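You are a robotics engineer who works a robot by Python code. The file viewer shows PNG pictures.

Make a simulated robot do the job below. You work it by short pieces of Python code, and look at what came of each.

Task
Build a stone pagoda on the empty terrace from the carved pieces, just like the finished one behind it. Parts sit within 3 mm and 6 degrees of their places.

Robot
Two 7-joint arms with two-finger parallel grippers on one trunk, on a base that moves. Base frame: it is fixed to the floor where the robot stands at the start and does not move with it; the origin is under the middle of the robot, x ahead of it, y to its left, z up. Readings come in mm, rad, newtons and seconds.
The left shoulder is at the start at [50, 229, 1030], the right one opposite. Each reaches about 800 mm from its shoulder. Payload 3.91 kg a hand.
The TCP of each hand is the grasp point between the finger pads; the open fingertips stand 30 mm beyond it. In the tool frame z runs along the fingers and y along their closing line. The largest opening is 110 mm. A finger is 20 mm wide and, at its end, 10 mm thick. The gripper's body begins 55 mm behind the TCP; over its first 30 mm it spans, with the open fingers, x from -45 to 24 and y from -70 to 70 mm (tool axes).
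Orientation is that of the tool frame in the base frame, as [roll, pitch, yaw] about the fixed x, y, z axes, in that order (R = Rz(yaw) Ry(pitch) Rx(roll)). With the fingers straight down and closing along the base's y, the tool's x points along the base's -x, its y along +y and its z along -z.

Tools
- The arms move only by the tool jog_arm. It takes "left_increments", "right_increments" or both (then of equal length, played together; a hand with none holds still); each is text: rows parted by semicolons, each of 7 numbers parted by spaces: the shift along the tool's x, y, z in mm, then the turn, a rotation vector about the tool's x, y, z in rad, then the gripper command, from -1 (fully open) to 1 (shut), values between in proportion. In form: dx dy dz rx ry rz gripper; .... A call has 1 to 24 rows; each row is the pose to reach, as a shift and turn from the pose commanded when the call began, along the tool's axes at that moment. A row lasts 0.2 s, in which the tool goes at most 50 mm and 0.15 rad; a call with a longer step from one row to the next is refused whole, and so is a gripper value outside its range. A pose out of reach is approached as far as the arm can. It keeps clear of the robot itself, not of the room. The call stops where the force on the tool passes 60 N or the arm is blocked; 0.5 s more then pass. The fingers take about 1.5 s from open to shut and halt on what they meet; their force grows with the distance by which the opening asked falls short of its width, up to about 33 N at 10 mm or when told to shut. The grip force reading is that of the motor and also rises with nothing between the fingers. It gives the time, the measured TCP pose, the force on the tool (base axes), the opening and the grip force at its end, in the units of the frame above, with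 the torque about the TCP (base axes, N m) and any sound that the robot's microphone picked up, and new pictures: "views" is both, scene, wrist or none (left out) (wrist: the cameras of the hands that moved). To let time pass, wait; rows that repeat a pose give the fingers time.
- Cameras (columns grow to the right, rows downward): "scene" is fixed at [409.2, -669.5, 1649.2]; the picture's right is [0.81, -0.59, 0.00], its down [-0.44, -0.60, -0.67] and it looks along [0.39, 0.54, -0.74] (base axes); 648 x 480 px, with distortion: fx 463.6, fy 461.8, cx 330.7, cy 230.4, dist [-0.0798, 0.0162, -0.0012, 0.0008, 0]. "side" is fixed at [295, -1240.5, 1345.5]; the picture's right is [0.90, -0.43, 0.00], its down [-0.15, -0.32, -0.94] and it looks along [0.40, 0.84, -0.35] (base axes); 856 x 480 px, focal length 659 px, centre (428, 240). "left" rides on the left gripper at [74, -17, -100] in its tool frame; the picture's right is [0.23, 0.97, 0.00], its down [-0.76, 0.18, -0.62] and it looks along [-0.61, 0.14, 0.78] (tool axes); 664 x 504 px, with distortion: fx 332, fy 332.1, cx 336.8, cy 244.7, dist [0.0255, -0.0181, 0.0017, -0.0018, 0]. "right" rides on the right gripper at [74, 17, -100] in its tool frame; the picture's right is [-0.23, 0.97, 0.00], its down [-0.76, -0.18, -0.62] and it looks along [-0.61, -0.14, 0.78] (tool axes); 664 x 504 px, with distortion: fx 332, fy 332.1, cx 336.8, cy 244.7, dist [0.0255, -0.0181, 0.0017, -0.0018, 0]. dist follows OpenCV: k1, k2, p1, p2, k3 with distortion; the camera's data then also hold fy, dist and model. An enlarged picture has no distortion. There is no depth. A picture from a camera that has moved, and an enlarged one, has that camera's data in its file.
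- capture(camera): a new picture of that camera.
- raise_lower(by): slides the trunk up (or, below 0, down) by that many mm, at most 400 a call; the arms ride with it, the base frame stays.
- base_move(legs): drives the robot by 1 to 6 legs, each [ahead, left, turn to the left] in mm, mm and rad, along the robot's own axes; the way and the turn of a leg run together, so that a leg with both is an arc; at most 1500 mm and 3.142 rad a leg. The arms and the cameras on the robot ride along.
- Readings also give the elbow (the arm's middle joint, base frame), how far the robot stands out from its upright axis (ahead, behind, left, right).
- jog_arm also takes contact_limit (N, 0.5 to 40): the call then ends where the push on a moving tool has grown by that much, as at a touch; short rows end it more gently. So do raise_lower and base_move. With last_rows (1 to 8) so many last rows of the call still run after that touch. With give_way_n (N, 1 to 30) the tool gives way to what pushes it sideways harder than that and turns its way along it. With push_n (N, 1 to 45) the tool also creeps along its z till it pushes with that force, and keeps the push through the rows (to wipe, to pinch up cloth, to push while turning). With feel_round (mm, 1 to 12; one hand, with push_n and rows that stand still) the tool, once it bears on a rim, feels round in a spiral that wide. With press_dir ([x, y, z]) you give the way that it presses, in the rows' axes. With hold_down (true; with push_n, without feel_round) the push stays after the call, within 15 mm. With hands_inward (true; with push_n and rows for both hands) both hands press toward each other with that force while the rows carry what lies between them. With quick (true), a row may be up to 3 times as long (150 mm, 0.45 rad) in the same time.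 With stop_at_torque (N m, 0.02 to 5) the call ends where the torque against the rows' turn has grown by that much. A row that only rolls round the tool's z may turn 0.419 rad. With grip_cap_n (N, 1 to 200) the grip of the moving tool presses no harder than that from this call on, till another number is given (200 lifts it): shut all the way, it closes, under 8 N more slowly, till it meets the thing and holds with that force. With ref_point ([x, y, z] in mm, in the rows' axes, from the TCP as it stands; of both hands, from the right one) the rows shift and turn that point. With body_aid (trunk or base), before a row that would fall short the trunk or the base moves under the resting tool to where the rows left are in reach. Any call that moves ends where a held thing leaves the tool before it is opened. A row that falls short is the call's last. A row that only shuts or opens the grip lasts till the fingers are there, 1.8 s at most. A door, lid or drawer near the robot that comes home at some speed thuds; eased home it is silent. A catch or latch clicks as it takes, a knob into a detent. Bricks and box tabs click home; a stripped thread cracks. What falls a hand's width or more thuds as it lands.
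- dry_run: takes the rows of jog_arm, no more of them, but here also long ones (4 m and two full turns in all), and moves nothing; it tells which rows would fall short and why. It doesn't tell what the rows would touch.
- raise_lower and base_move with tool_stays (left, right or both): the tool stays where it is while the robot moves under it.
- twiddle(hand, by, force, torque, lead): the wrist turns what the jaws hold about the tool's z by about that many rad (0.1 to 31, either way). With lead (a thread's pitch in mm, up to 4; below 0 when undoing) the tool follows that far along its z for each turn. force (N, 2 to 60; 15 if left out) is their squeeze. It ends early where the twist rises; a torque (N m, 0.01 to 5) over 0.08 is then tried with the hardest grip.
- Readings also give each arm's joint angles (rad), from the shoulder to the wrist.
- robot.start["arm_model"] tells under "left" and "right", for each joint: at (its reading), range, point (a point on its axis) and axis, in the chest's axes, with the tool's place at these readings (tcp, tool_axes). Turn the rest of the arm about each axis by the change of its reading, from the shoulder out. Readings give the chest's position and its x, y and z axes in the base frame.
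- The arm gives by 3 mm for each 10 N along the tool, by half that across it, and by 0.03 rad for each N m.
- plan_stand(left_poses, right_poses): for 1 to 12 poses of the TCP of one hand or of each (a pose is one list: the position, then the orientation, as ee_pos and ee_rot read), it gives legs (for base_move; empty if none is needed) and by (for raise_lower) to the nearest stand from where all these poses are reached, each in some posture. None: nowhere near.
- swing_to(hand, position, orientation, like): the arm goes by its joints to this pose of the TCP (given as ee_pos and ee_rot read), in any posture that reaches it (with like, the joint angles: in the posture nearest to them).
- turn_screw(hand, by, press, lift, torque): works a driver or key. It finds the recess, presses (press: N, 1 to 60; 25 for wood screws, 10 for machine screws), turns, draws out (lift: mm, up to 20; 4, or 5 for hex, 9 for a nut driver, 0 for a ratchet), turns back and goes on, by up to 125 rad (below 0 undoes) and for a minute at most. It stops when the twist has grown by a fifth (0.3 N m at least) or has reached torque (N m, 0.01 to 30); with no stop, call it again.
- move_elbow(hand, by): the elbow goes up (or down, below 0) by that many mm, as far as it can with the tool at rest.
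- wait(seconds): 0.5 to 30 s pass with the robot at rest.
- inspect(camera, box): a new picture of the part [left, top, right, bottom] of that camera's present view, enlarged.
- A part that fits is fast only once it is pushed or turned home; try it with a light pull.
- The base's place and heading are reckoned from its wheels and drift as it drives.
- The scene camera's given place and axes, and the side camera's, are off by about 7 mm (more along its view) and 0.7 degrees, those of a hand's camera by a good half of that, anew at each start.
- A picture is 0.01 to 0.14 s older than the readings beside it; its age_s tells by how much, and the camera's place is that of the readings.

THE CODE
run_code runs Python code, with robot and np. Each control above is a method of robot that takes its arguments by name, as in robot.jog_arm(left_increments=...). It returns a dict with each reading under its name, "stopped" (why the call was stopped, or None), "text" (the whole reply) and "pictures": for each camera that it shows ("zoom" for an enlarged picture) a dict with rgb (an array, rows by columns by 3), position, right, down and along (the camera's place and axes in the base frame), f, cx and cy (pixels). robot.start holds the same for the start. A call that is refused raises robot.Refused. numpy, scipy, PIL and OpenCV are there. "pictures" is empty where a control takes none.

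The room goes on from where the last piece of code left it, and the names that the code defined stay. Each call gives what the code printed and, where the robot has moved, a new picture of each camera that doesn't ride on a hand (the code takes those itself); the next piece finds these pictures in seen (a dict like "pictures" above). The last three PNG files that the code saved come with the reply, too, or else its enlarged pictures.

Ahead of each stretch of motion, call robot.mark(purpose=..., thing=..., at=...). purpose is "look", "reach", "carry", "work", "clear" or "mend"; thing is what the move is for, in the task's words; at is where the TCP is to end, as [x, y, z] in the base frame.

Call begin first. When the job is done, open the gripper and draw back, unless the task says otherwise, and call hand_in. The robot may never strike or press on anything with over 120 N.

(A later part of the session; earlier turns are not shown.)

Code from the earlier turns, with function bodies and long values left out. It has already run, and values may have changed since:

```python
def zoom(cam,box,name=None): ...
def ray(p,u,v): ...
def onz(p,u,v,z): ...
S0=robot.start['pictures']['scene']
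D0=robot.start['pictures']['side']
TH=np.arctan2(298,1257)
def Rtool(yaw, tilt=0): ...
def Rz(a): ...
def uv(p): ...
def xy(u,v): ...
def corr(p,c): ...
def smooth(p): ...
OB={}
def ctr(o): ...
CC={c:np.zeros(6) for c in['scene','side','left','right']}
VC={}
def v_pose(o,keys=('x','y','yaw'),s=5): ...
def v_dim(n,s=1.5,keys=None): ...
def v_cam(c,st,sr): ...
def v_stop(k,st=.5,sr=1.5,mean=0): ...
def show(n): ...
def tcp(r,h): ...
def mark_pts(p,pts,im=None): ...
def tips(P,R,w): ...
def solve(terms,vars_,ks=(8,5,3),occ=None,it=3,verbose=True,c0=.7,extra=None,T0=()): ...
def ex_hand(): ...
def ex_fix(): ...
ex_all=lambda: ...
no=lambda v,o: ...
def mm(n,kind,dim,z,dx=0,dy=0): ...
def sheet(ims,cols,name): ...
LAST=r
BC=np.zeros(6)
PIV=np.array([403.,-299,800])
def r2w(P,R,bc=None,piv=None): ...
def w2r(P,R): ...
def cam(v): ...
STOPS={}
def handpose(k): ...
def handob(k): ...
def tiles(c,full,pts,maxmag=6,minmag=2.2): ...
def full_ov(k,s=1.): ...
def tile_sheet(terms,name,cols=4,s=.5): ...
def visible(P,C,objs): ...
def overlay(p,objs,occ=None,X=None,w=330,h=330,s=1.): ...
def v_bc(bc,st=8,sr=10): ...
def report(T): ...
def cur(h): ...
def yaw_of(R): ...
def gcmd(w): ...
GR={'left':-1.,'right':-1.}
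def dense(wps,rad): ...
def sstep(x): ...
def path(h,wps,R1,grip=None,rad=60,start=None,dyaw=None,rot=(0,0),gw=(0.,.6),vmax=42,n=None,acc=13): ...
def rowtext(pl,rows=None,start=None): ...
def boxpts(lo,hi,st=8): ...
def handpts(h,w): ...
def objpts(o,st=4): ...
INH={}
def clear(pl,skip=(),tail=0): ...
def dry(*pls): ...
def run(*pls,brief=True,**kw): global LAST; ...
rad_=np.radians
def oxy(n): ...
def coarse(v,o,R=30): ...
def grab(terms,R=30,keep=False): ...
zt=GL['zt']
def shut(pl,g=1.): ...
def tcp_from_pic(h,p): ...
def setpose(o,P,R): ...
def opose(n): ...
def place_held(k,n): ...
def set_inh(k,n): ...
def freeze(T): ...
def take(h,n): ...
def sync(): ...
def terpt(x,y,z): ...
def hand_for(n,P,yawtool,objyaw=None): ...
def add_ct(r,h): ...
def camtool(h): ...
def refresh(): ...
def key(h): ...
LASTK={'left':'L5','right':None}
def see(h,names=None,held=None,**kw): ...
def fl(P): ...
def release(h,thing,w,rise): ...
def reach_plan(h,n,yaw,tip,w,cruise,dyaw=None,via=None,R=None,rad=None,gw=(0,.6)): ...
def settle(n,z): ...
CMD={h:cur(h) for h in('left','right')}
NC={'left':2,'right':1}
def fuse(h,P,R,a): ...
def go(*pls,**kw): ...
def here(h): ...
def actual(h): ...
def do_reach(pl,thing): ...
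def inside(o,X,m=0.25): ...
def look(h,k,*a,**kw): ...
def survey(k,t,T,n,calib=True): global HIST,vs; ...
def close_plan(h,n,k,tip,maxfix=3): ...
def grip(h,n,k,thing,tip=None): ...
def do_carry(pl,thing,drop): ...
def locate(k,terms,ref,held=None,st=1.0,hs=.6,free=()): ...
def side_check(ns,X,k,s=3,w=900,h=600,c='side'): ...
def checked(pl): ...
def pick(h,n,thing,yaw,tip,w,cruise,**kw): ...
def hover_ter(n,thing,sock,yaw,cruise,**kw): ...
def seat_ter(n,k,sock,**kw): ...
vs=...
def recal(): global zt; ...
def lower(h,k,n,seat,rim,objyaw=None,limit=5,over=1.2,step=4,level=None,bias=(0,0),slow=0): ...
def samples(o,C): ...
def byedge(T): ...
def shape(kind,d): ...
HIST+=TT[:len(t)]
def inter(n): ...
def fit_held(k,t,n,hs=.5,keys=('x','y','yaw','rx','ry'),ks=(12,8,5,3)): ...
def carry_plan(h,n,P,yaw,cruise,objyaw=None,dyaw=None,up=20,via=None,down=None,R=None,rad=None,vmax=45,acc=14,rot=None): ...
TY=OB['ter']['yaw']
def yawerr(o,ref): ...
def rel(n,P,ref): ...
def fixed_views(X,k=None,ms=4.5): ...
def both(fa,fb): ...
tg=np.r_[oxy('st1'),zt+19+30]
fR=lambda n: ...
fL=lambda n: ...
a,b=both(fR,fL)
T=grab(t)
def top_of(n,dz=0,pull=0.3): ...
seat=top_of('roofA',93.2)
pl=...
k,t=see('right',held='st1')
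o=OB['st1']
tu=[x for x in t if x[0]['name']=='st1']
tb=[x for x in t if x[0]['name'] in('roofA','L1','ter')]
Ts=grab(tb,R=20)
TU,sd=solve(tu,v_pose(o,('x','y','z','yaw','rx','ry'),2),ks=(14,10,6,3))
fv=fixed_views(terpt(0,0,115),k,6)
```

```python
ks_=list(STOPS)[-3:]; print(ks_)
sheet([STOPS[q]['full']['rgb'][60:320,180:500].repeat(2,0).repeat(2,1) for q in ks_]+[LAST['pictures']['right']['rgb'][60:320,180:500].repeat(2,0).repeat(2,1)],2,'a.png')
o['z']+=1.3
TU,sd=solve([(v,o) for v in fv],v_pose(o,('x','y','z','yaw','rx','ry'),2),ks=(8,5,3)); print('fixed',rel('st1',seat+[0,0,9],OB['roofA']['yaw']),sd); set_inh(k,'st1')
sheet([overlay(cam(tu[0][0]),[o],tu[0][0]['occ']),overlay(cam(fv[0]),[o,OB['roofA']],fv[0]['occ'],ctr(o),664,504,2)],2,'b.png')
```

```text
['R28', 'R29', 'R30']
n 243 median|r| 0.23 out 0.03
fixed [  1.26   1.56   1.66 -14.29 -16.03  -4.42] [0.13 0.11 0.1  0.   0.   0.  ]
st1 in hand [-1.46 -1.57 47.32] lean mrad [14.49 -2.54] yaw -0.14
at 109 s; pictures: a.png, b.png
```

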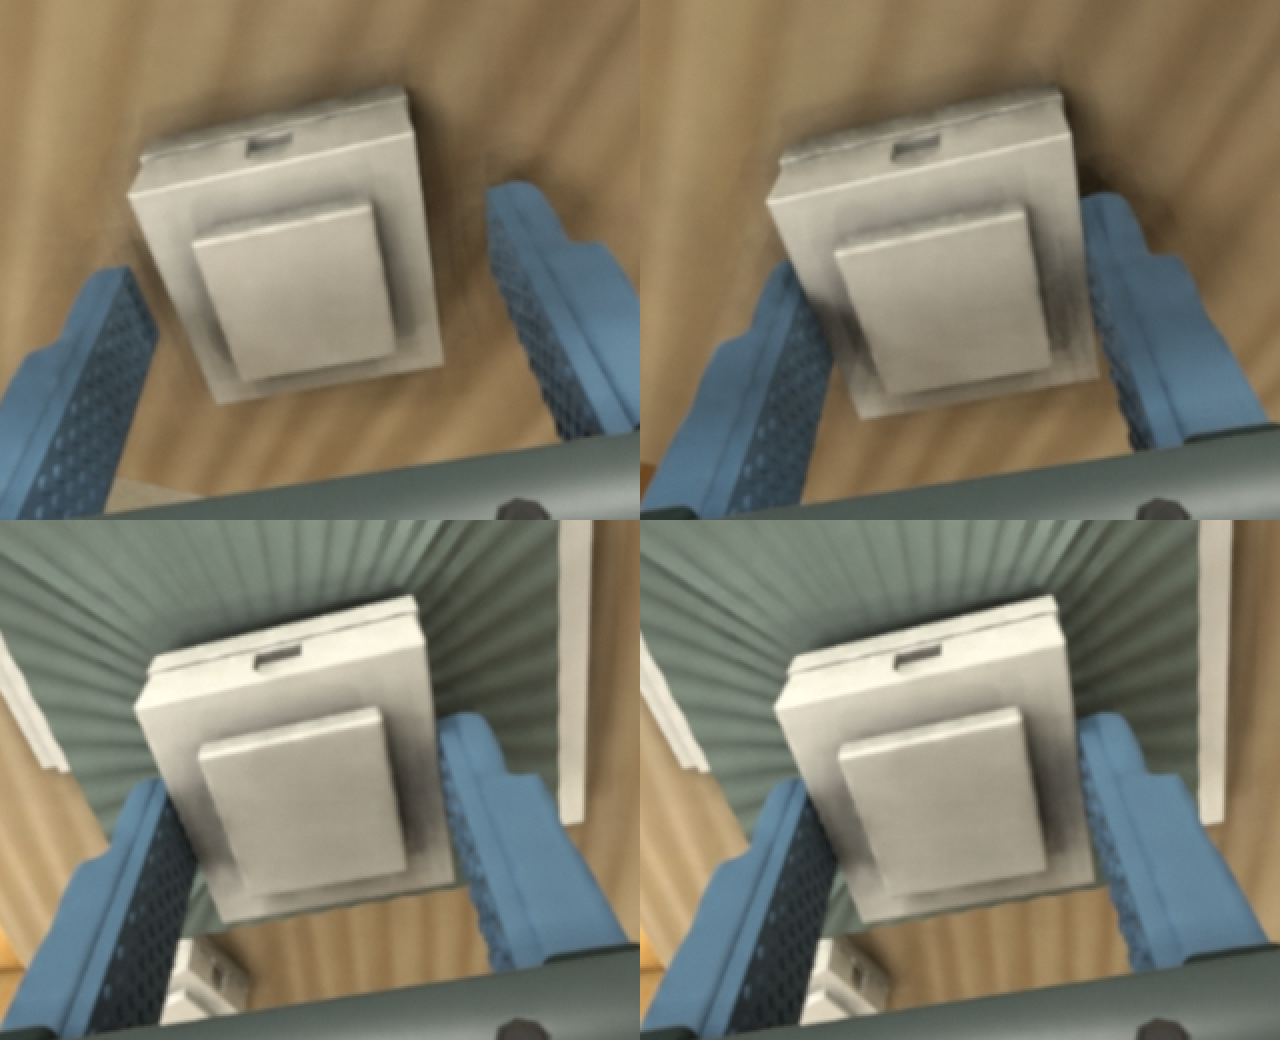

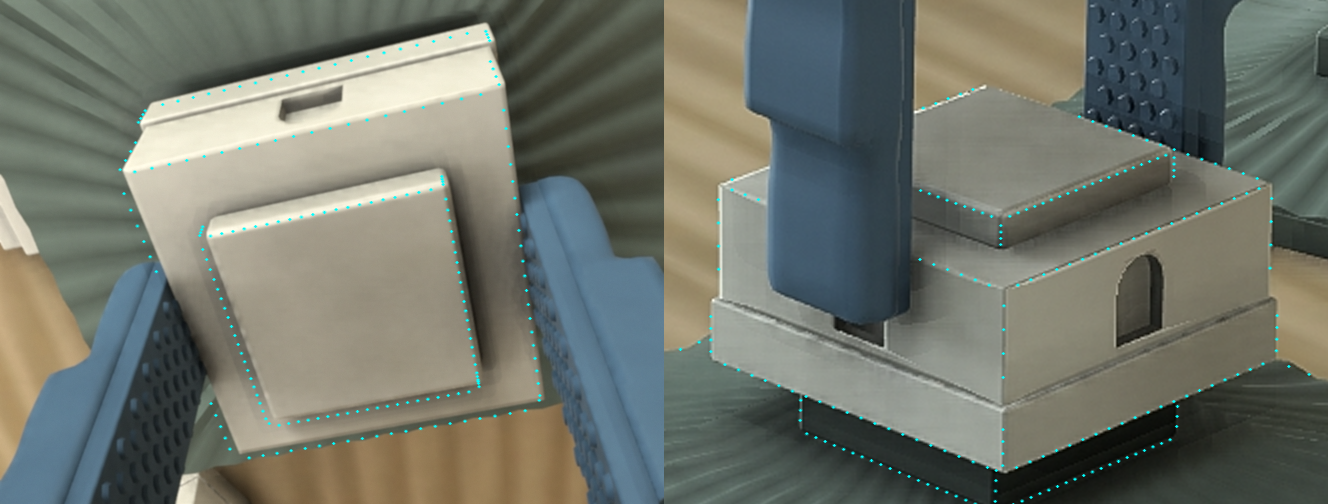

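```python
rA=OB['roofA']
fv2=fixed_views(terpt(0,0,80),k,4.5)
TU,sd=solve([(v,rA) for v in fv2+fv],v_pose(rA,('x','y','z','yaw'),1),ks=(4,3)); print('roofA',rel('roofA',terpt(0,0,76),TY)); seat=top_of('roofA',93.2)
o['rx']=o['ry']=0
allt=[(v,o) for v in fv]+tu+tb
vv=v_pose(o,('x','y','z','yaw','rx','ry'),2)+v_stop(k,1,1.2)
TU,sd=solve(allt,vv,ks=(8,5,3)); print('joint',rel('st1',seat+[0,0,9],rA['yaw']),VC[k],sd[:3]); report(TU); set_inh(k,'st1')
for x in TU[:3]: byedge([x])
sheet([overlay(cam(tu[0][0]),[o,rA],tu[0][0]['occ']),overlay(cam(fv[0]),[o,rA],fv[0]['occ'],ctr(o),664,504,2),overlay(cam(fv[1]),[o,rA],fv[1]['occ'],ctr(o),664,504,1.8),overlay(cam(tb[-2][0]),[o,rA],tu[0][0]['occ'])],2,'b.png')
```

```text
n 671 median|r| 0.41 out 0.09
roofA [0.06 0.68 0.04 0.   0.   3.38]
n 701 median|r| 0.55 out 0.1
joint [  1.7    1.91   1.46 -14.77 -13.99  -5.69] [-0.28  0.97 -0.   -1.08 -3.06 -2.89] [0.09 0.09 0.06]
None None 150 0.41 0.09 | None None 94 0.52 0.05 | R30 st1 147 1.0 0.23 | R30 ter 13 0.8 0.15 | R30 ter 12 0.83 0.0 | R30 L1 58 0.78 0.14 | R30 roofA 58 0.71 0.16 | R30 roofA 50 0.61 0.1 | R30 roofA 64 0.63 0.09 | R30 roofA 55 0.64 0.09 | 
st1 in hand [-1.3  -0.83 47.72] lean mrad [12.9   2.21] yaw -0.12
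{(0, '+x'): (15, -0.1), (0, '+y'): (6, -0.6), (0, '-x'): (8, -1.4), (0, '-y'): (20, 0.3), (2, '-x'): (20, -0.3), (2, '-y'): (20, -0.2), (4, '-x'): (9, 0.4), (4, '-y'): (20, 0.5)}
{(0, '-x'): (8, -1.2), (0, '-y'): (20, -0.0), (2, '-x'): (20, -0.8), (2, '-y'): (20, -0.6)}
{(0, '+x'): (9, 1.2), (0, '+y'): (20, 0.3), (0, '-x'): (10, 1.6), (0, '-y'): (14, -2.0), (4, '+x'): (19, -0.3), (4, '+y'): (8, 3.1), (4, '-x'): (20, 1.3), (4, '-y'): (19, 0.2)}
at 109 s; pictures: b.png
```

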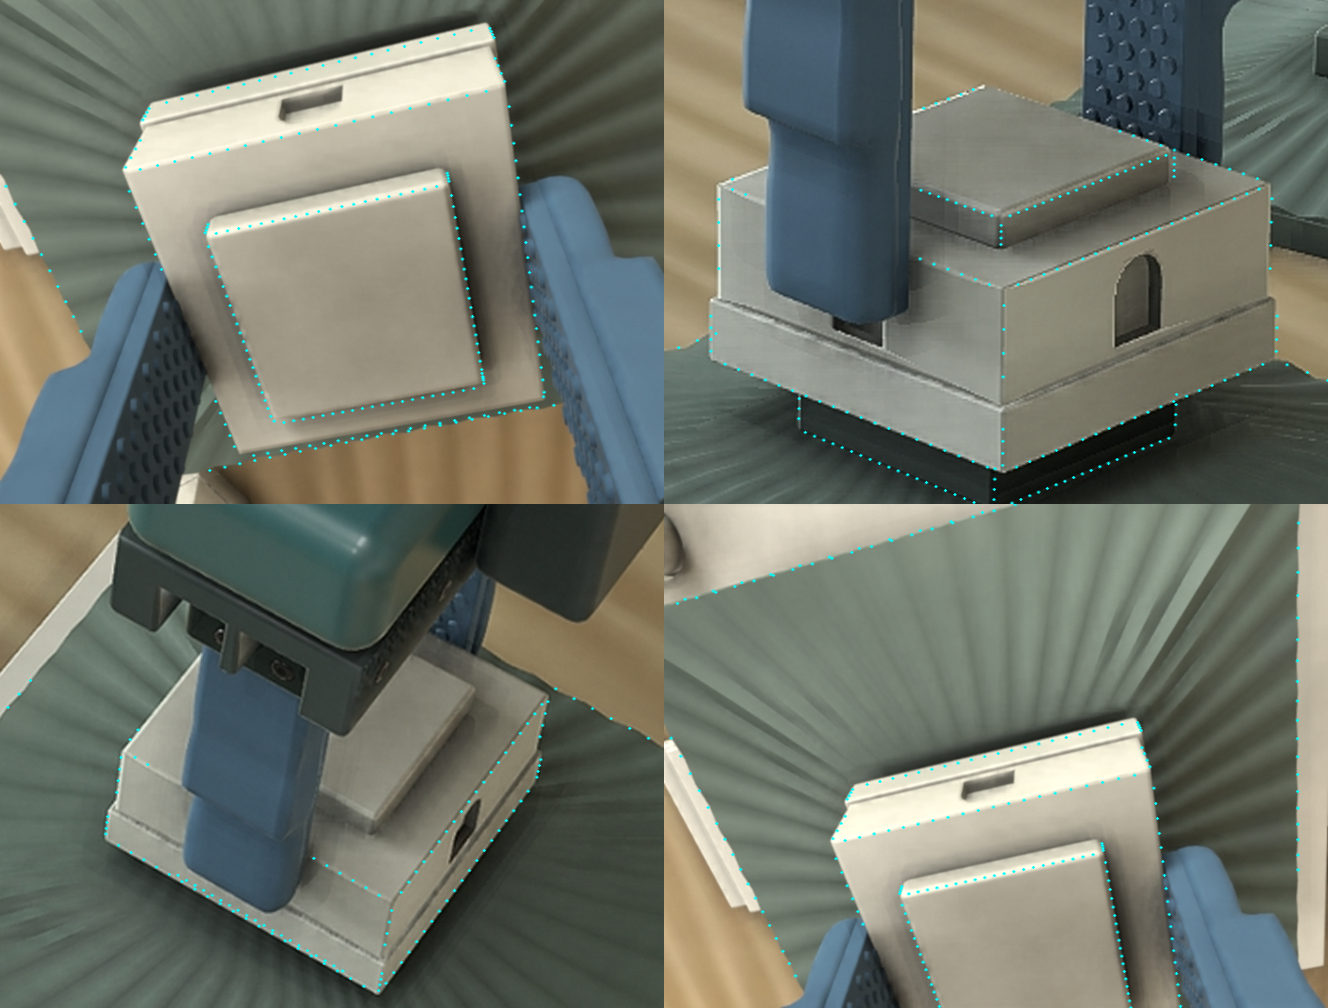

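```python
o['x']-=.1; o['y']-=.05; o['rx']*=.85; o['ry']*=.8; set_inh(k,'st1')
r=lower('right',k,'st1',seat,9,objyaw=rA['yaw']-.001,limit=6,over=1.5,step=3,slow=1,level=True)
k,t=see('right',['st1'],held='st1'); fv=fixed_views(terpt(0,0,105),k,6)
TU,sd=solve([(v,o) for v in fv],v_pose(o,('x','y','z','yaw','rx','ry'),2),ks=(10,6,3)); print('fixed',rel('st1',seat,rA['yaw']))
sheet([overlay(cam(fv[0]),[o,rA],fv[0]['occ'],ctr(o),664,504,2),overlay(cam(fv[1]),[o,rA],fv[1]['occ'],ctr(o),664,504,1.8)],2,'b.png')
```

```text
st1 in hand [-1.32 -0.94 47.72] lean mrad [9.97 4.25] yaw -0.12
shift [ -1.07  -2.45 -10.44] turn mrad [12.53 11.22  4.69]
right t 110.8 stop stopped in row 5 (right hand): the held thing left the tool; the commanded pose is now the measured one at [ 847.26 -328.52  930.79] err [ 0.4  -1.67 10.34] mrad [ 1.05  1.6  -3.05] F [-0.5, -0.3, -0.6] w 36.8 grip 19.9 q [2.025, 0.316, -1.869, 1.621, -1.138, 1.407, -0.658] elbow [726.0, -607.9, 1158.4] chest z 1033.5
["right joints allow a turn about the tool's z of: [4.014, -2.443]", 'stopped in row 5 (right hand): the held thing left the tool; the commanded pose is now the measured one']
n 163 median|r| 0.38 out 0.15
fixed [ -4.6   -4.11  10.24 -26.91  -2.43   9.82]
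at 111 s; pictures: scene, side, b.png
```

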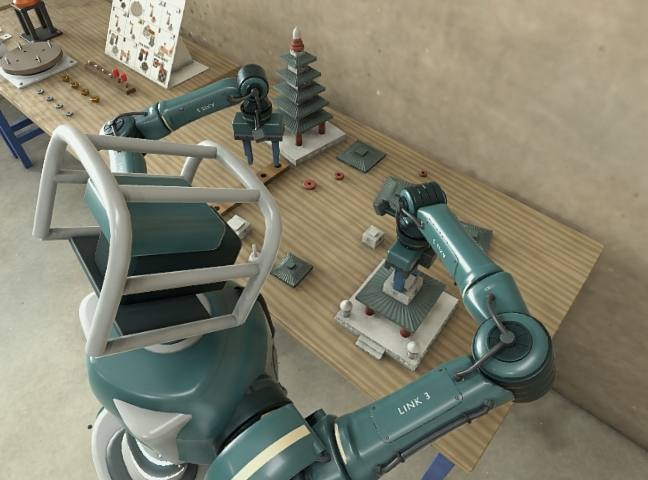

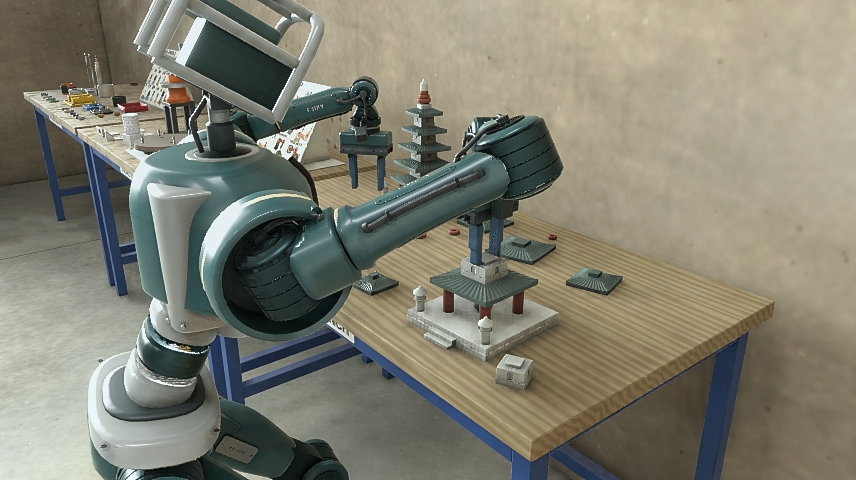

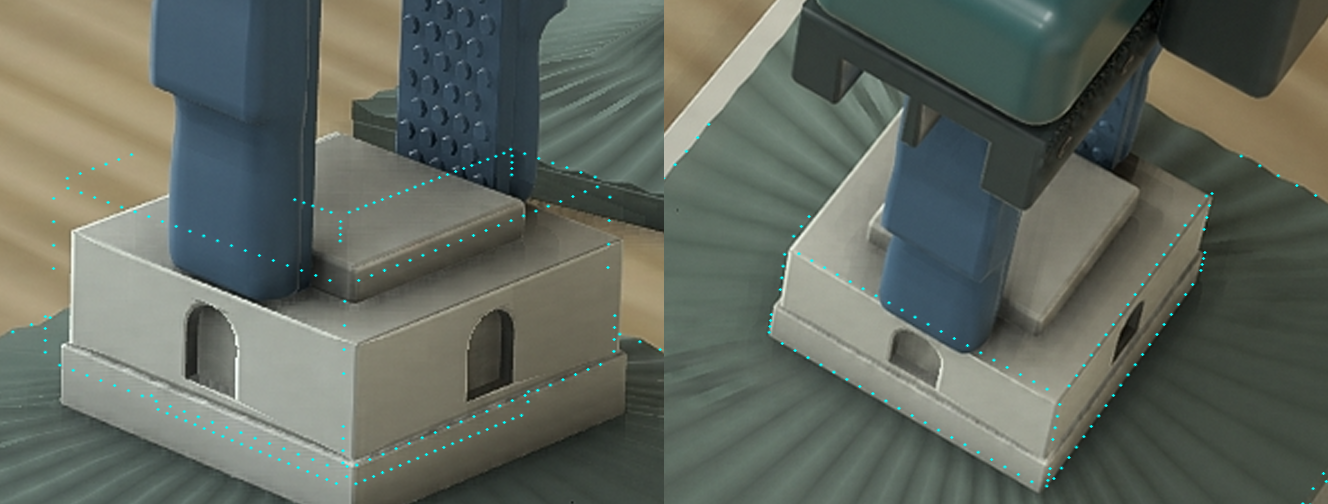

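```python
o['x'],o['y'],o['z']=seat; o['rx']=o['ry']=0; o['yaw']=rA['yaw']
STOPS[k]['occ'][-2]['w']=36.8
fv2=fixed_views(terpt(0,0,80),k,4.5)
TU,sd=solve([(v,o) for v in fv]+[(v,rA) for v in fv2],v_pose(o,('x','y','z','yaw','rx','ry'),2)+v_pose(rA,('x','y','z','yaw','rx','ry'),1),ks=(8,5,3))
print('st1',rel('st1',terpt(0,0,93.2),TY),'roofA',rel('roofA',terpt(0,0,76),TY)); print(LAST['text']); set_inh(k,'st1')
sheet([overlay(cam(fv[0]),[o,rA],fv[0]['occ'],ctr(o),664,504,2),overlay(cam(fv2[0]),[o,rA],fv[1]['occ'])[:,90:760],STOPS[k]['full']['rgb']],2,'b.png')
```

```text
n 543 median|r| 0.27 out 0.07
st1 [ 0.35  0.42 -0.17 -0.54  0.54 -0.21] roofA [ 0.31  0.7  -0.05 -0.19 -1.74  1.83]
t: 110.8
left_ee_pos: [807.0, 127.4, 944.7]
left_ee_rot: [-3.14, 0.002, -2.274]
left_contact_force: [0.0, -0.1, 0.4]
left_wrist_torque: [0.0, 0.0, -0.02]
left_gripper_width: 52.3
left_finger_force: 0.1
left_joint angles: [1.728, 1.36, -1.429, 1.772, -1.477, 1.85, -1.847]
left_elbow: [534.6, 226.6, 1049.8]
right_ee_pos: [849.3, -333.1, 930.8]
right_ee_rot: [3.139, -0.011, 1.863]
right_contact_force: [-0.5, -0.3, -0.6]
right_wrist_torque: [0.04, 0.06, 0.0]
right_gripper_width: 36.8
right_finger_force: 19.9
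right_joint angles: [2.025, 0.316, -1.869, 1.621, -1.138, 1.407, -0.658]
right_elbow: [726.0, -607.9, 1158.4]
right joints allow a turn about the tool's z of: [4.014, -2.443]
trunk travel left (down, up): [-253.0, 250.0]
robot x, y, heading: [406.2, -296.2, -0.002]
stands out: [506.0, 295.0, 587.0, 371.0]
chest position: [402.7, -300.2, 1033.5]
chest axes: [[1.0, 0.001, 0.0002], [-0.001, 1.0, 0.0001], [-0.0002, -0.0001, 1.0]]
stopped in row 5 (right hand): the held thing left the tool; the commanded pose is now the measured one
st1 in hand [-0.98  1.13 56.63] lean mrad [12.64  1.43] yaw -0.16
at 111 s; pictures: b.png
```

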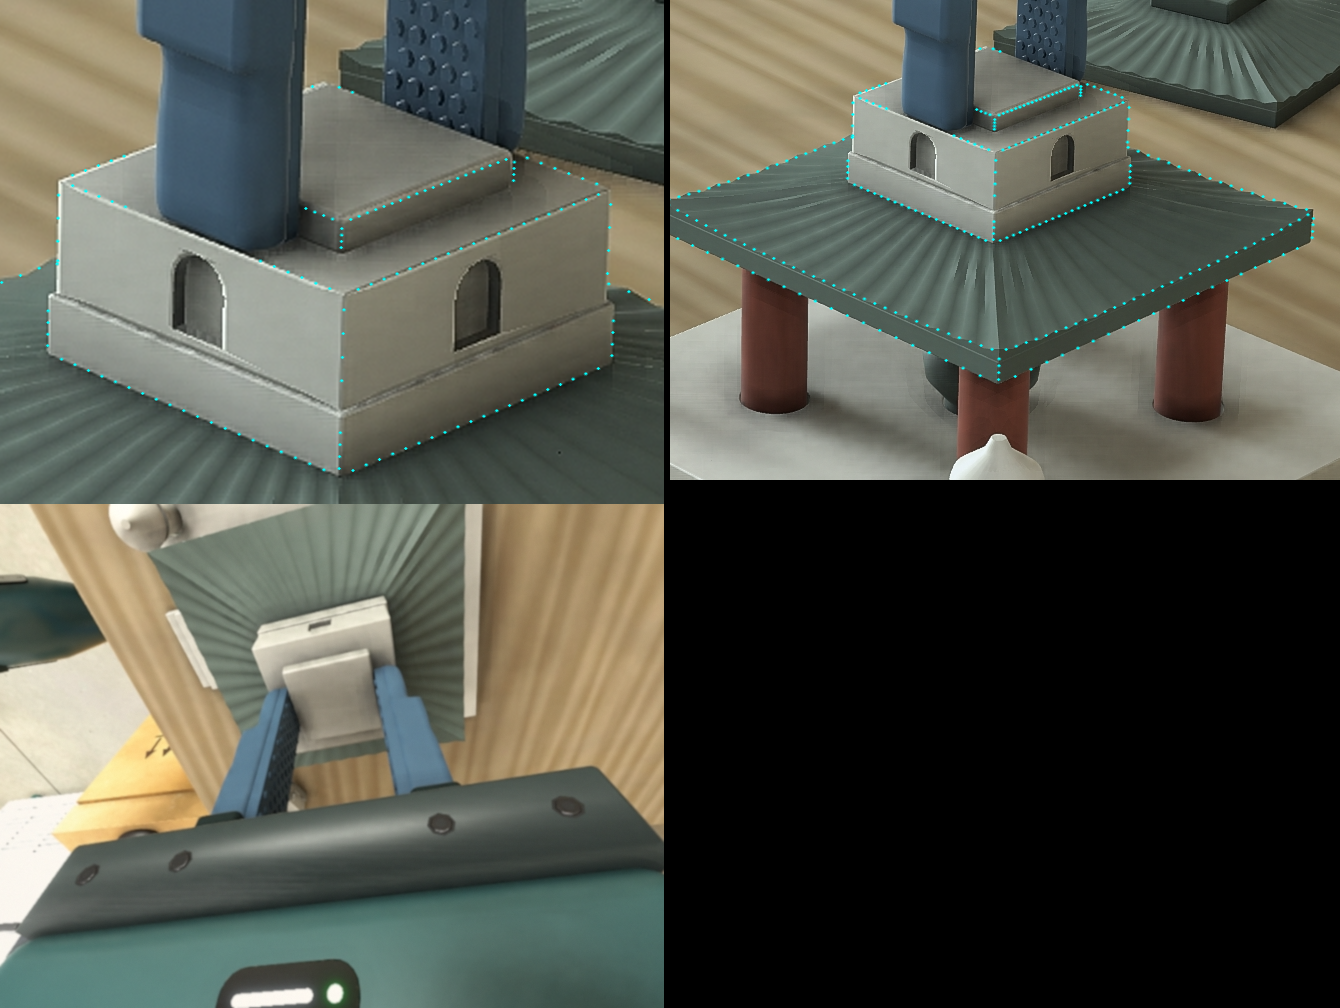

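```python
CMD['right']=cur('right'); GR['right']=1.
release('right','largest storey',68,24); settle('st1',zt+93.1); settle('roofA',zt+76)
pS=cam(dict(p=robot.capture(camera='side')['pictures']['side'],cam='side'))
def ony(p,u,v,y): o_,d=ray(p,u,v); return o_+d*(y-o_[1])/d[1]
for nme,q,y in[('waist front',(207,352),-300),('pelvis front top',(212,372),-300),('pelvis front',(220,420),-330),('thigh top',(240,405),-440),('knee top',(312,440),-440),('knee front',(348,475),-440),('chest bottom',(200,335),-330),('shoulder disc bottom',(280,342),-520),('chest front top',(313,190),-300)]:
    print(nme,ony(pS,*q,y)-[402,-296,0])
zoom('side',[60,140,420,480],'a.png'); zoom('scene',[0,120,380,480],'b.png')
for n,a,b in [('fl',(84,160),(190,206)),('fr',(471,465),(533,441))]: print(uv(onz(corr(S0,CC['scene']),*a,zt)),uv(onz(corr(D0,CC['side']),*b,zt)))
```

```text
right t 112.3 stop None at [ 847.15 -330.03  954.39] err [-0.1  -1.51 -0.4 ] mrad [0. 0. 0.] F [0.2, -0.6, -0.1] w 67.9 grip 0.1 q [2.054, 0.318, -1.838, 1.597, -1.108, 1.456, -0.672] elbow [723.0, -605.6, 1165.0] chest z 1033.6
["right joints allow a turn about the tool's z of: [4.189, -2.443]"]
   vs tracked aim [-0.1  -1.51 -0.4 ] [ 0. -0. -0.]
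waist front [-29.25  -4.   824.61]
pelvis front top [-25.99  -4.   788.03]
pelvis front [-26.44 -34.   718.4 ]
thigh top [  -7.33 -144.    809.73]
knee top [  88.93 -144.    718.71]
knee front [ 141.4  -144.    634.56]
chest bottom [-38.05 -34.   871.47]
shoulder disc bottom [  39.26 -224.    938.41]
chest front top [ 153.92   -4.   1060.14]
[581.17 492.51] [584.44 493.64]
[ 572.59 -796.01] [ 567.8 -802.8]
at 112 s; pictures: scene, side, a.png, b.png
```

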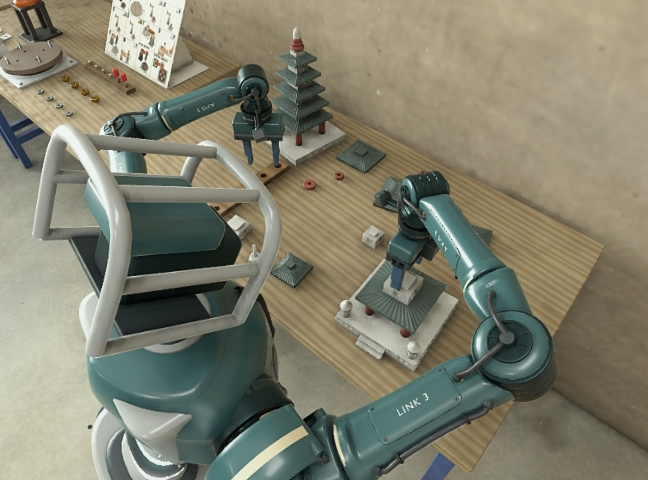

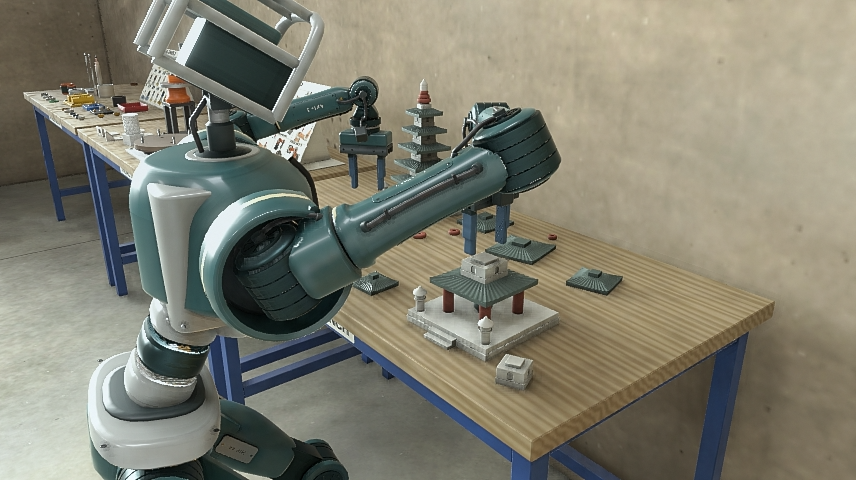

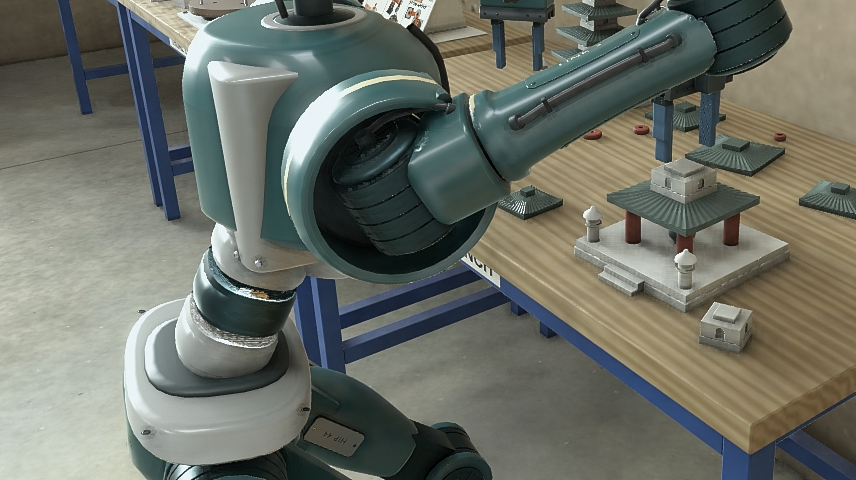

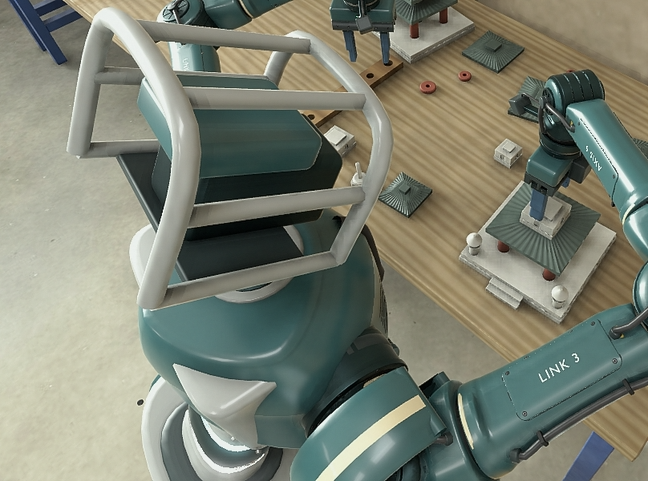

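```python
goal=xy(363,-422); th=TH-rad_(45); now=np.array([400.6,-296.4]); al=(Rz(-th/2)[:2,:2]@(goal-now))/np.sinc(th/2/np.pi); print(goal,al,th)
PL=cur('left')[0]; endL=np.r_[goal,0]+Rz(th)@(PL-np.r_[now,0])
robot.mark(purpose='reach',thing='second roof',at=fl(endL))
r=robot.base_move(legs=[[float(al[0]),float(al[1]),float(th)]]); LAST=r; print(r['text'])
BC1=BC; PIV1=PIV
PIV=np.array([*r['chest position'][:2],800.]); BC=np.r_[r2w(PIV,np.eye(3),BC1,PIV1)[0]-PIV,BC1[3:]]
for h in('left','right'): CMD[h]=cur(h); NC[h]=1; LASTK[h]=None
kl,tl=see('left'); kr,tr=see('right'); print([v['name'] for v,o in tl],[v['name'] for v,o in tr])
sheet([full_ov(kl),full_ov(kr)],2,'a.png')
```

```text
[ 450.56 -326.88] [ 57.1 -15.9] -0.5526231752908886
t: 114.3
left_ee_pos: [1022.2, -179.3, 943.9]
left_ee_rot: [3.141, 0.002, -2.83]
left_contact_force: [0.0, -0.1, 0.4]
left_wrist_torque: [0.0, 0.01, 0.02]
left_gripper_width: 52.3
left_finger_force: 0.1
left_joint angles: [1.728, 1.36, -1.429, 1.772, -1.477, 1.852, -1.847]
left_elbow: [845.4, 44.7, 1049.4]
right_ee_pos: [815.2, -593.4, 955.6]
right_ee_rot: [3.139, -0.01, 1.31]
right_contact_force: [0.0, 0.5, 0.2]
right_wrist_torque: [-0.02, 0.0, 0.0]
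right_gripper_width: 67.9
right_finger_force: 0.1
right_joint angles: [2.054, 0.318, -1.838, 1.597, -1.108, 1.456, -0.672]
right_elbow: [564.0, -760.5, 1168.3]
trunk travel left (down, up): [-253.0, 250.0]
robot x, y, heading: [451.4, -330.3, -0.556]
stands out: [506.0, 295.0, 587.0, 371.0]
chest position: [454.2, -330.3, 1032.8]
chest axes: [[0.8503, -0.5263, 0.0003], [0.5263, 0.8503, -0.0001], [-0.0002, 0.0003, 1.0]]
['ring2', 'st4', 'roof2', 'roof3', 'roof4'] ['st3']
at 114 s; pictures: scene, side, a.png
```

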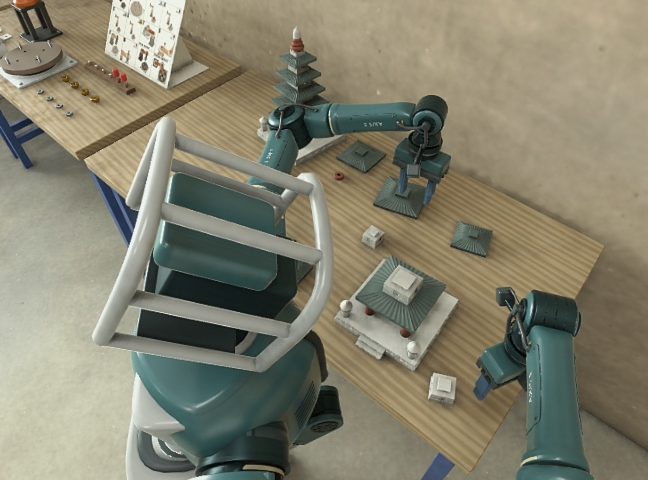

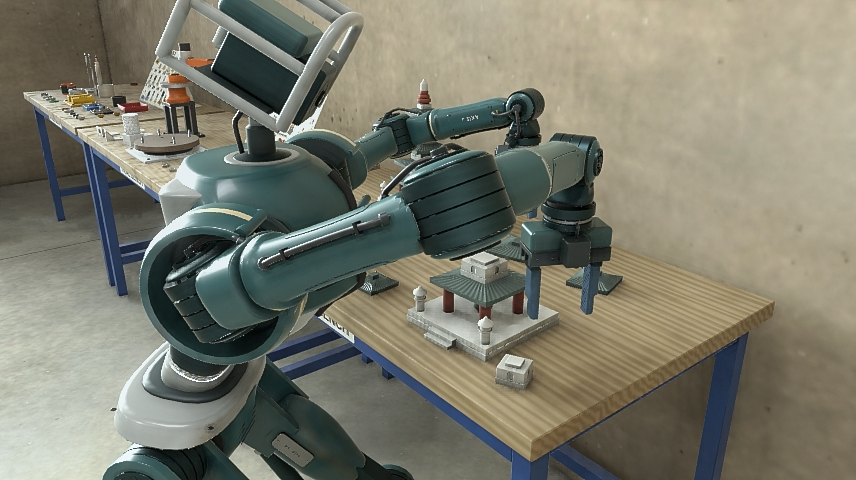

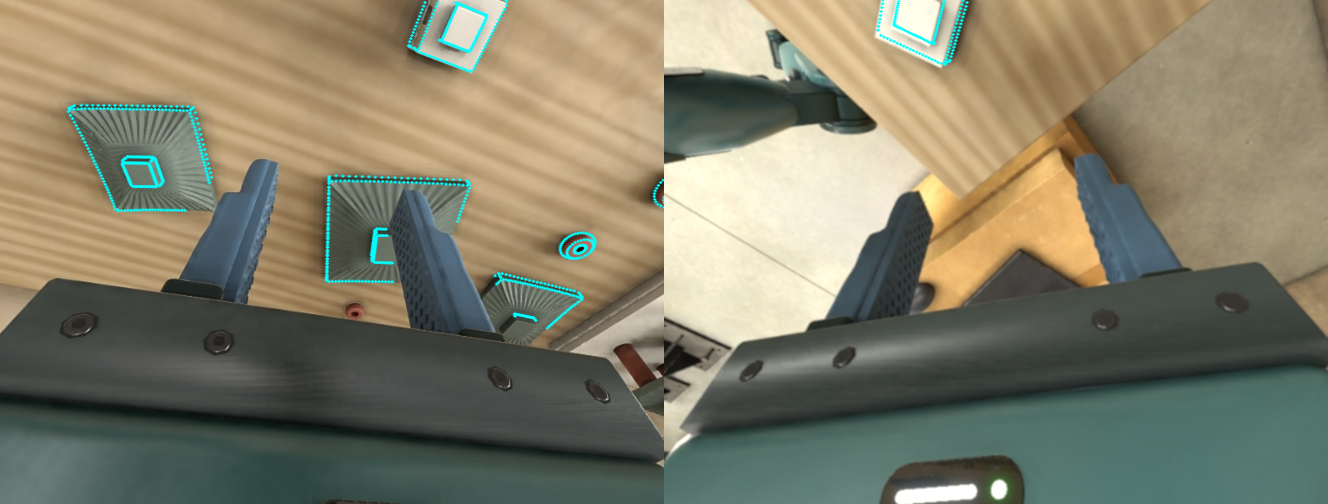

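```python
_inside2=inside
def inside(o,X,m=0.25):
    if o['kind']!='hand': return _inside2(o,X,m)
    L=(X-[o['x'],o['y'],o['z']])@o['R']; x,y,z=L[...,0],np.abs(L[...,1]),L[...,2]; w=o['w']/2
    body=(z<-55)&(z>-150)&(x>-45)&(x<23)&(y<72)
    fin=(z>=-55)&(z<30.7)&(np.abs(x)<np.where(z<-5,13.5,11))&(y>w-.3)&(y<w+np.where(z<8,20,11.5))
    mount=(z>=-55)&(z<-42)&(np.abs(x)<16)&(y>w-1)&(y<w+26)
    return body|fin|mount
def restand(views):
    global HIST,vs
    T=[]; 
    for k,t in views: T+=grab(t,R=36)
    vb=[(BC,i,None,[6,6,.3,.4,.4,4][i],lambda v,o,bc=BC:v.get('bc') is bc) for i in range(6)]; vv=list(vb)
    for k,t in views: vv+=v_stop(k,.7,1)
    solve([],vv,ks=(3,),T0=T,it=5,c0=3); TT,sd=solve(sum([t for k,t in views],[]),vv,ks=(6,4,3),it=2); report(TT)
    print('BC',BC,sd[:6],[VC[k] for k,t in views]); HIST+=TT; vs+=[(c,i,float(c[i]),s,d) for c,i,_,s,d in vb]
    for k,t in views: vs+=v_stop(k,.7,1.2)
    for k,t in views: h=STOPS[k]['h']; CMD[h]=handpose(k); NC[h]=1
restand([(kl,tl),(kr,tr)])
def survey(k,t,T,n):
    global HIST,vs
    ob={id(o):o for v,o in t}.values(); vv=v_stop(k,.9,1.2)
    for o in ob: vv+=v_pose(o,s=.35)
    solve([],vv,ks=(3,),T0=T,it=4,c0=2,verbose=False); TT,sd=solve(t,v_stop(k,.9,1.2)+v_pose(OB[n],s=.4),ks=(12,8,5,3),it=2)
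    print('stop',VC[k]); byedge([x for x in TT if x[1] is OB[n]]); HIST+=TT; vs+=v_stop(k,.7,1.2); set_inh(k,n)
k,t=pick('left','roof2','second roof',np.degrees(OB['roof2']['yaw']),22,54,70)
sheet([full_ov(k)],1,'a.png'); tile_sheet(t,'b.png',3,.66)
```

```text
ring2 [ 1.22 -0.51  0.24  0.  ]; st4 [ 0.88 -0.23  0.08 -0.08]; roof2 [ 0.95 -0.52 -0.06 -0.18]; roof3 [ 1.23 -0.16 -0.11 -0.16]; roof4 [ 0.74 -0.64 -0.92 -0.14]; 
st3 [-2.5  -0.82  0.33 -0.2 ]; 
n 988 median|r| 0.45 out 0.06
n 989 median|r| 0.44 out 0.07
L32 ring2 89 0.58 0.15 | L32 st4 174 0.37 0.16 | L32 roof2 219 0.5 0.05 | L32 roof3 112 0.68 0.22 | L32 roof4 271 0.6 0.12 | R33 st3 124 0.38 0.06 | 
BC [-1.24  3.3  -0.19  0.34 -0.55  4.57] [0.5  0.63 0.26 0.37 0.36 0.85] [array([-1.21, -0.46,  0.29, -1.17, -0.49, -0.73]), array([ 1.21,  0.46, -0.45,  0.3 ,  0.06, -0.09])]
left 8 rows; near: {'fing-roof2': (8.6, 7), 'fing-table': (22.0, 7)}
left t 116.3 stop None at [1100.17  -68.15  832.75] err [ 2.47  0.63 -0.26] mrad [ 1.35 -1.14 -4.01] F [0.4, 0.2, 0.7] w 54.3 grip 0.0 q [1.494, 1.417, -1.511, 1.396, -1.581, 1.553, -2.115] elbow [834.7, 59.5, 1029.4] chest z 1032.8
["left joints allow a turn about the tool's z of: [0.873, -5.061]"]
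   vs tracked aim [ 2.47  0.63 -0.26] [ 1.35 -1.14 -4.01]
ring2 [1.51 0.18 0.58 0.  ]; roof2 [ 1.27  1.15  0.09 -0.08]; roof3 [ 1.07  1.83 -0.34  0.01]; 
n 842 median|r| 0.4 out 0.08
stop [-1.12 -0.74  0.02 -1.11  0.56  0.18]
{(0, '-x'): (30, 0.2), (1, '+y'): (8, -0.5), (2, '+x'): (62, -0.7), (2, '+y'): (76, 0.4), (2, '-x'): (80, -0.5), (2, '-y'): (80, 1.5), (3, '+y'): (16, -1.1), (3, '-y'): (16, -1.3), (4, '+x'): (46, -0.5), (4, '+y'): (64, -0.9), (4, '-x'): (52, 0.0), (4, '-y'): (36, 0.1), (5, '-x'): (80, -1.2), (5, '-y'): (80, -0.2)}
roof2 in hand [ 1.09  0.06 52.3 ] lean mrad [-2.09  1.12] yaw 0.21
at 116 s; pictures: scene, side, a.png, b.png
```

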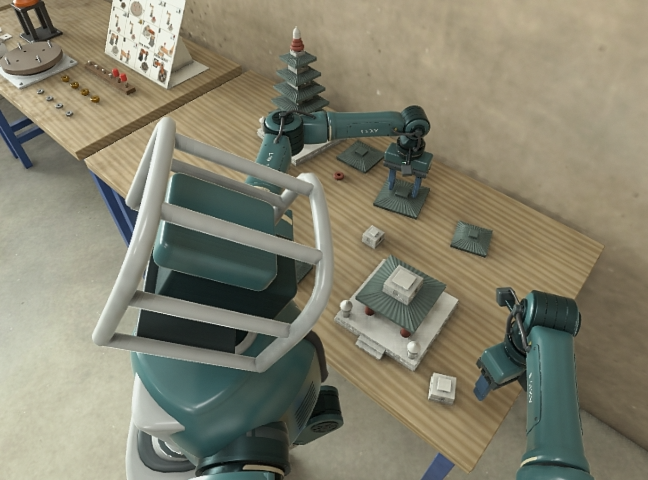

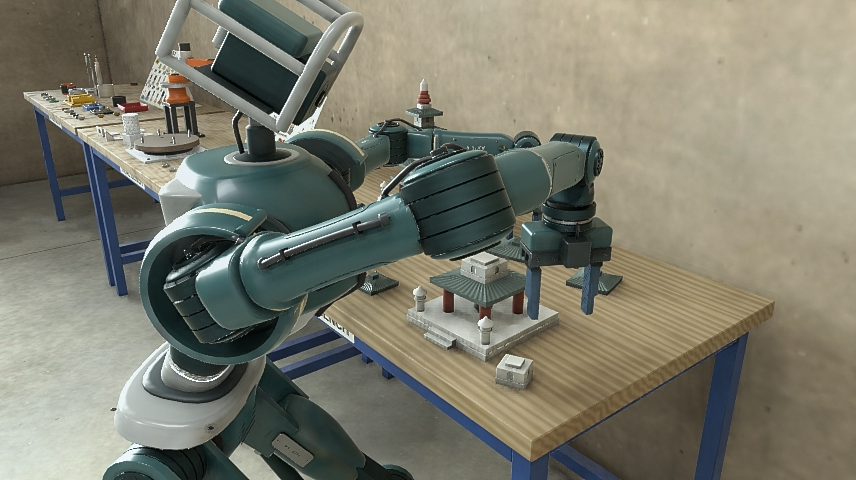

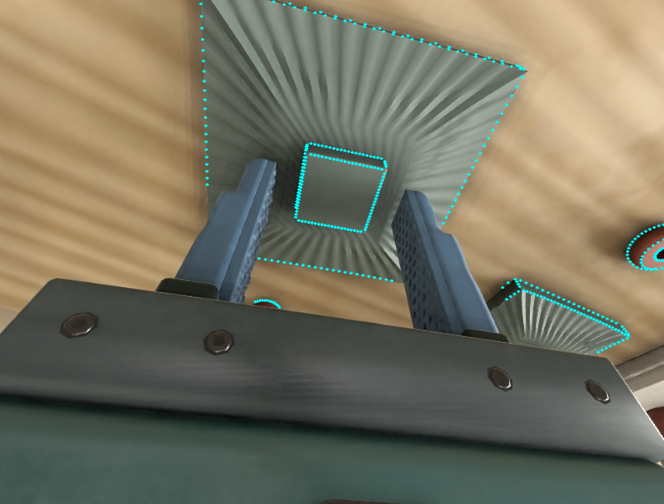

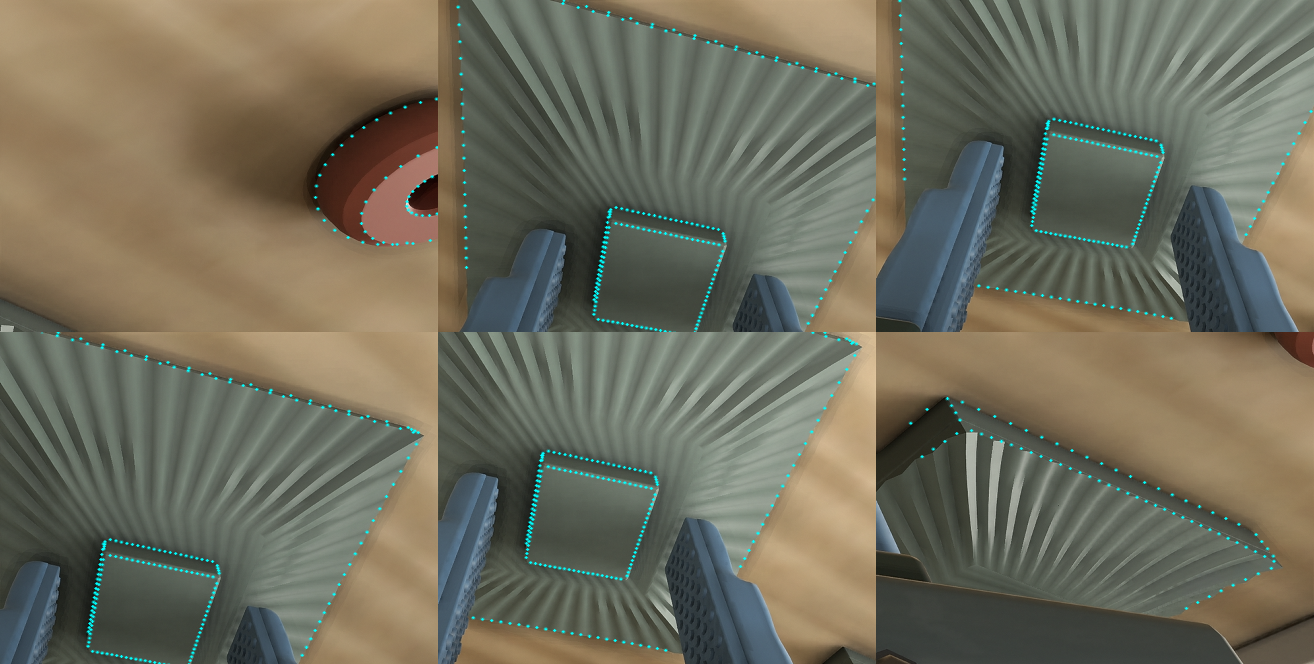

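```python
def carry_tower(h,n,P,yaw,objyaw=None,up=55,over=20,stand=135,dyaw=None,via=None,vmax=45,Rt=None,rot=None):
    """rise off the table, climb toward the tower, level out beside it and settle to the hover at P"""
    S=here(h)
    if Rt is None: Pt,Rt=hand_for(n,P,rad_(yaw),objyaw)
    else: Pt=P-Rt@INH[n][0]
    a=S[0]+[0,0,up]; src=via[-1] if via else a; d=np.r_[(src-Pt)[:2],0]; L=np.linalg.norm(d); b=Pt+[0,0,over]
    wps=[a]+list(via or [])+[b+d/L*min(stand,L*.8),b,Pt]
    pl=path(h,wps,Rt,start=S,rad=[(up-12,70)]+[(70,70)]*len(via or [])+[(70,55),(55,over-4)],dyaw=dyaw,rot=rot or (20,15),vmax=vmax,acc=14); clear(pl); return pl
grip('left','roof2',k,'second roof',tip=18.3)
k,t=see('left',['roof2'],held='roof2'); TU=fit_held(k,t,'roof2',keys=('x','y','yaw'))
seat=top_of('st1',121.2); print(seat-terpt(0,0,0))
pl=checked(carry_tower('left','roof2',seat+[0,0,6+6],np.degrees(TY),objyaw=TY))
r=do_carry(pl,'second roof',12)
k,t=see('left',held='roof2'); print([v['name'] for v,o in t]); TU=fit_held(k,t,'roof2',hs=1.5); byedge(TU)
fv=fixed_views(seat+[0,0,10],k,5); o=OB['roof2']
sheet([full_ov(k),overlay(cam(fv[0]),[o,OB['st1'],rA],fv[0]['occ'])[:,90:760],overlay(cam(fv[1]),[o,rA],fv[0]['occ'])],2,'a.png')
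```

```text
line-up [1.05 0.   4.  ] 0
left t 117.2 stop None at [1098.08  -69.36  828.35] err [ 0.07 -0.39 -0.53] mrad [3.3  0.87 4.  ] F [0.6, -0.4, 0.7] w 33.7 grip 32.4 q [1.485, 1.419, -1.513, 1.401, -1.581, 1.543, -2.103] elbow [832.0, 62.0, 1025.6] chest z 1032.8
["left joints allow a turn about the tool's z of: [0.873, -5.061]"]
   vs tracked aim [ 0.07 -0.39 -0.53] [3.3  0.87 4.  ]
n 572 median|r| 0.48 out 0.08
roof2 in hand [-0.09  0.26 48.1 ] lean mrad [-2.09  1.12] yaw -0.16
[  0.16   0.19 121.2 ]
left 14 rows; near: {'held-st1': (6.2, 13), 'held-table': (6.6, 0), 'fing-st1': (24.3, 13), 'fing-table': (24.7, 0), 'held-roofA': (31.6, 13), 'held-ring3': (41.8, 0)}
left t 120.4 stop None at [ 847.09 -328.66  962.32] err [ 0.65 -0.23  0.01] mrad [-3.89 -2.8   4.74] F [-0.3, 0.5, -5.0] w 33.7 grip 32.6 q [1.799, 0.988, -1.367, 2.206, -1.232, 1.805, -1.021] elbow [900.9, -49.3, 1076.0] chest z 1029.2
["left joints allow a turn about the tool's z of: [1.92, -4.189]"]
   vs tracked aim [ 0.65 -0.23  0.01] [-3.89 -2.8   4.74]
['ter', 'ter', 'L1', 'ring1', 'st4', 'roofA', 'roof2', 'roof2', 'roof2', 'roof2', 'roof5']
n 515 median|r| 0.56 out 0.16
roof2 in hand [ 0.11  0.23 47.71] lean mrad [3.2  5.73] yaw -0.01
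{(0, '-x'): (26, 1.8), (2, '+x'): (40, -1.0), (2, '+y'): (10, -1.0), (2, '-x'): (69, 0.1), (2, '-y'): (34, 0.1), (3, '+y'): (8, -0.9), (3, '-x'): (16, -0.9), (3, '-y'): (8, 2.8), (4, '+x'): (28, 0.7), (4, '+y'): (64, -0.2), (4, '-x'): (51, -2.5), (4, '-y'): (51, -0.1), (5, '-x'): (79, -1.0), (5, '-y'): (26, -1.5)}
at 120 s; pictures: scene, side, a.png
```

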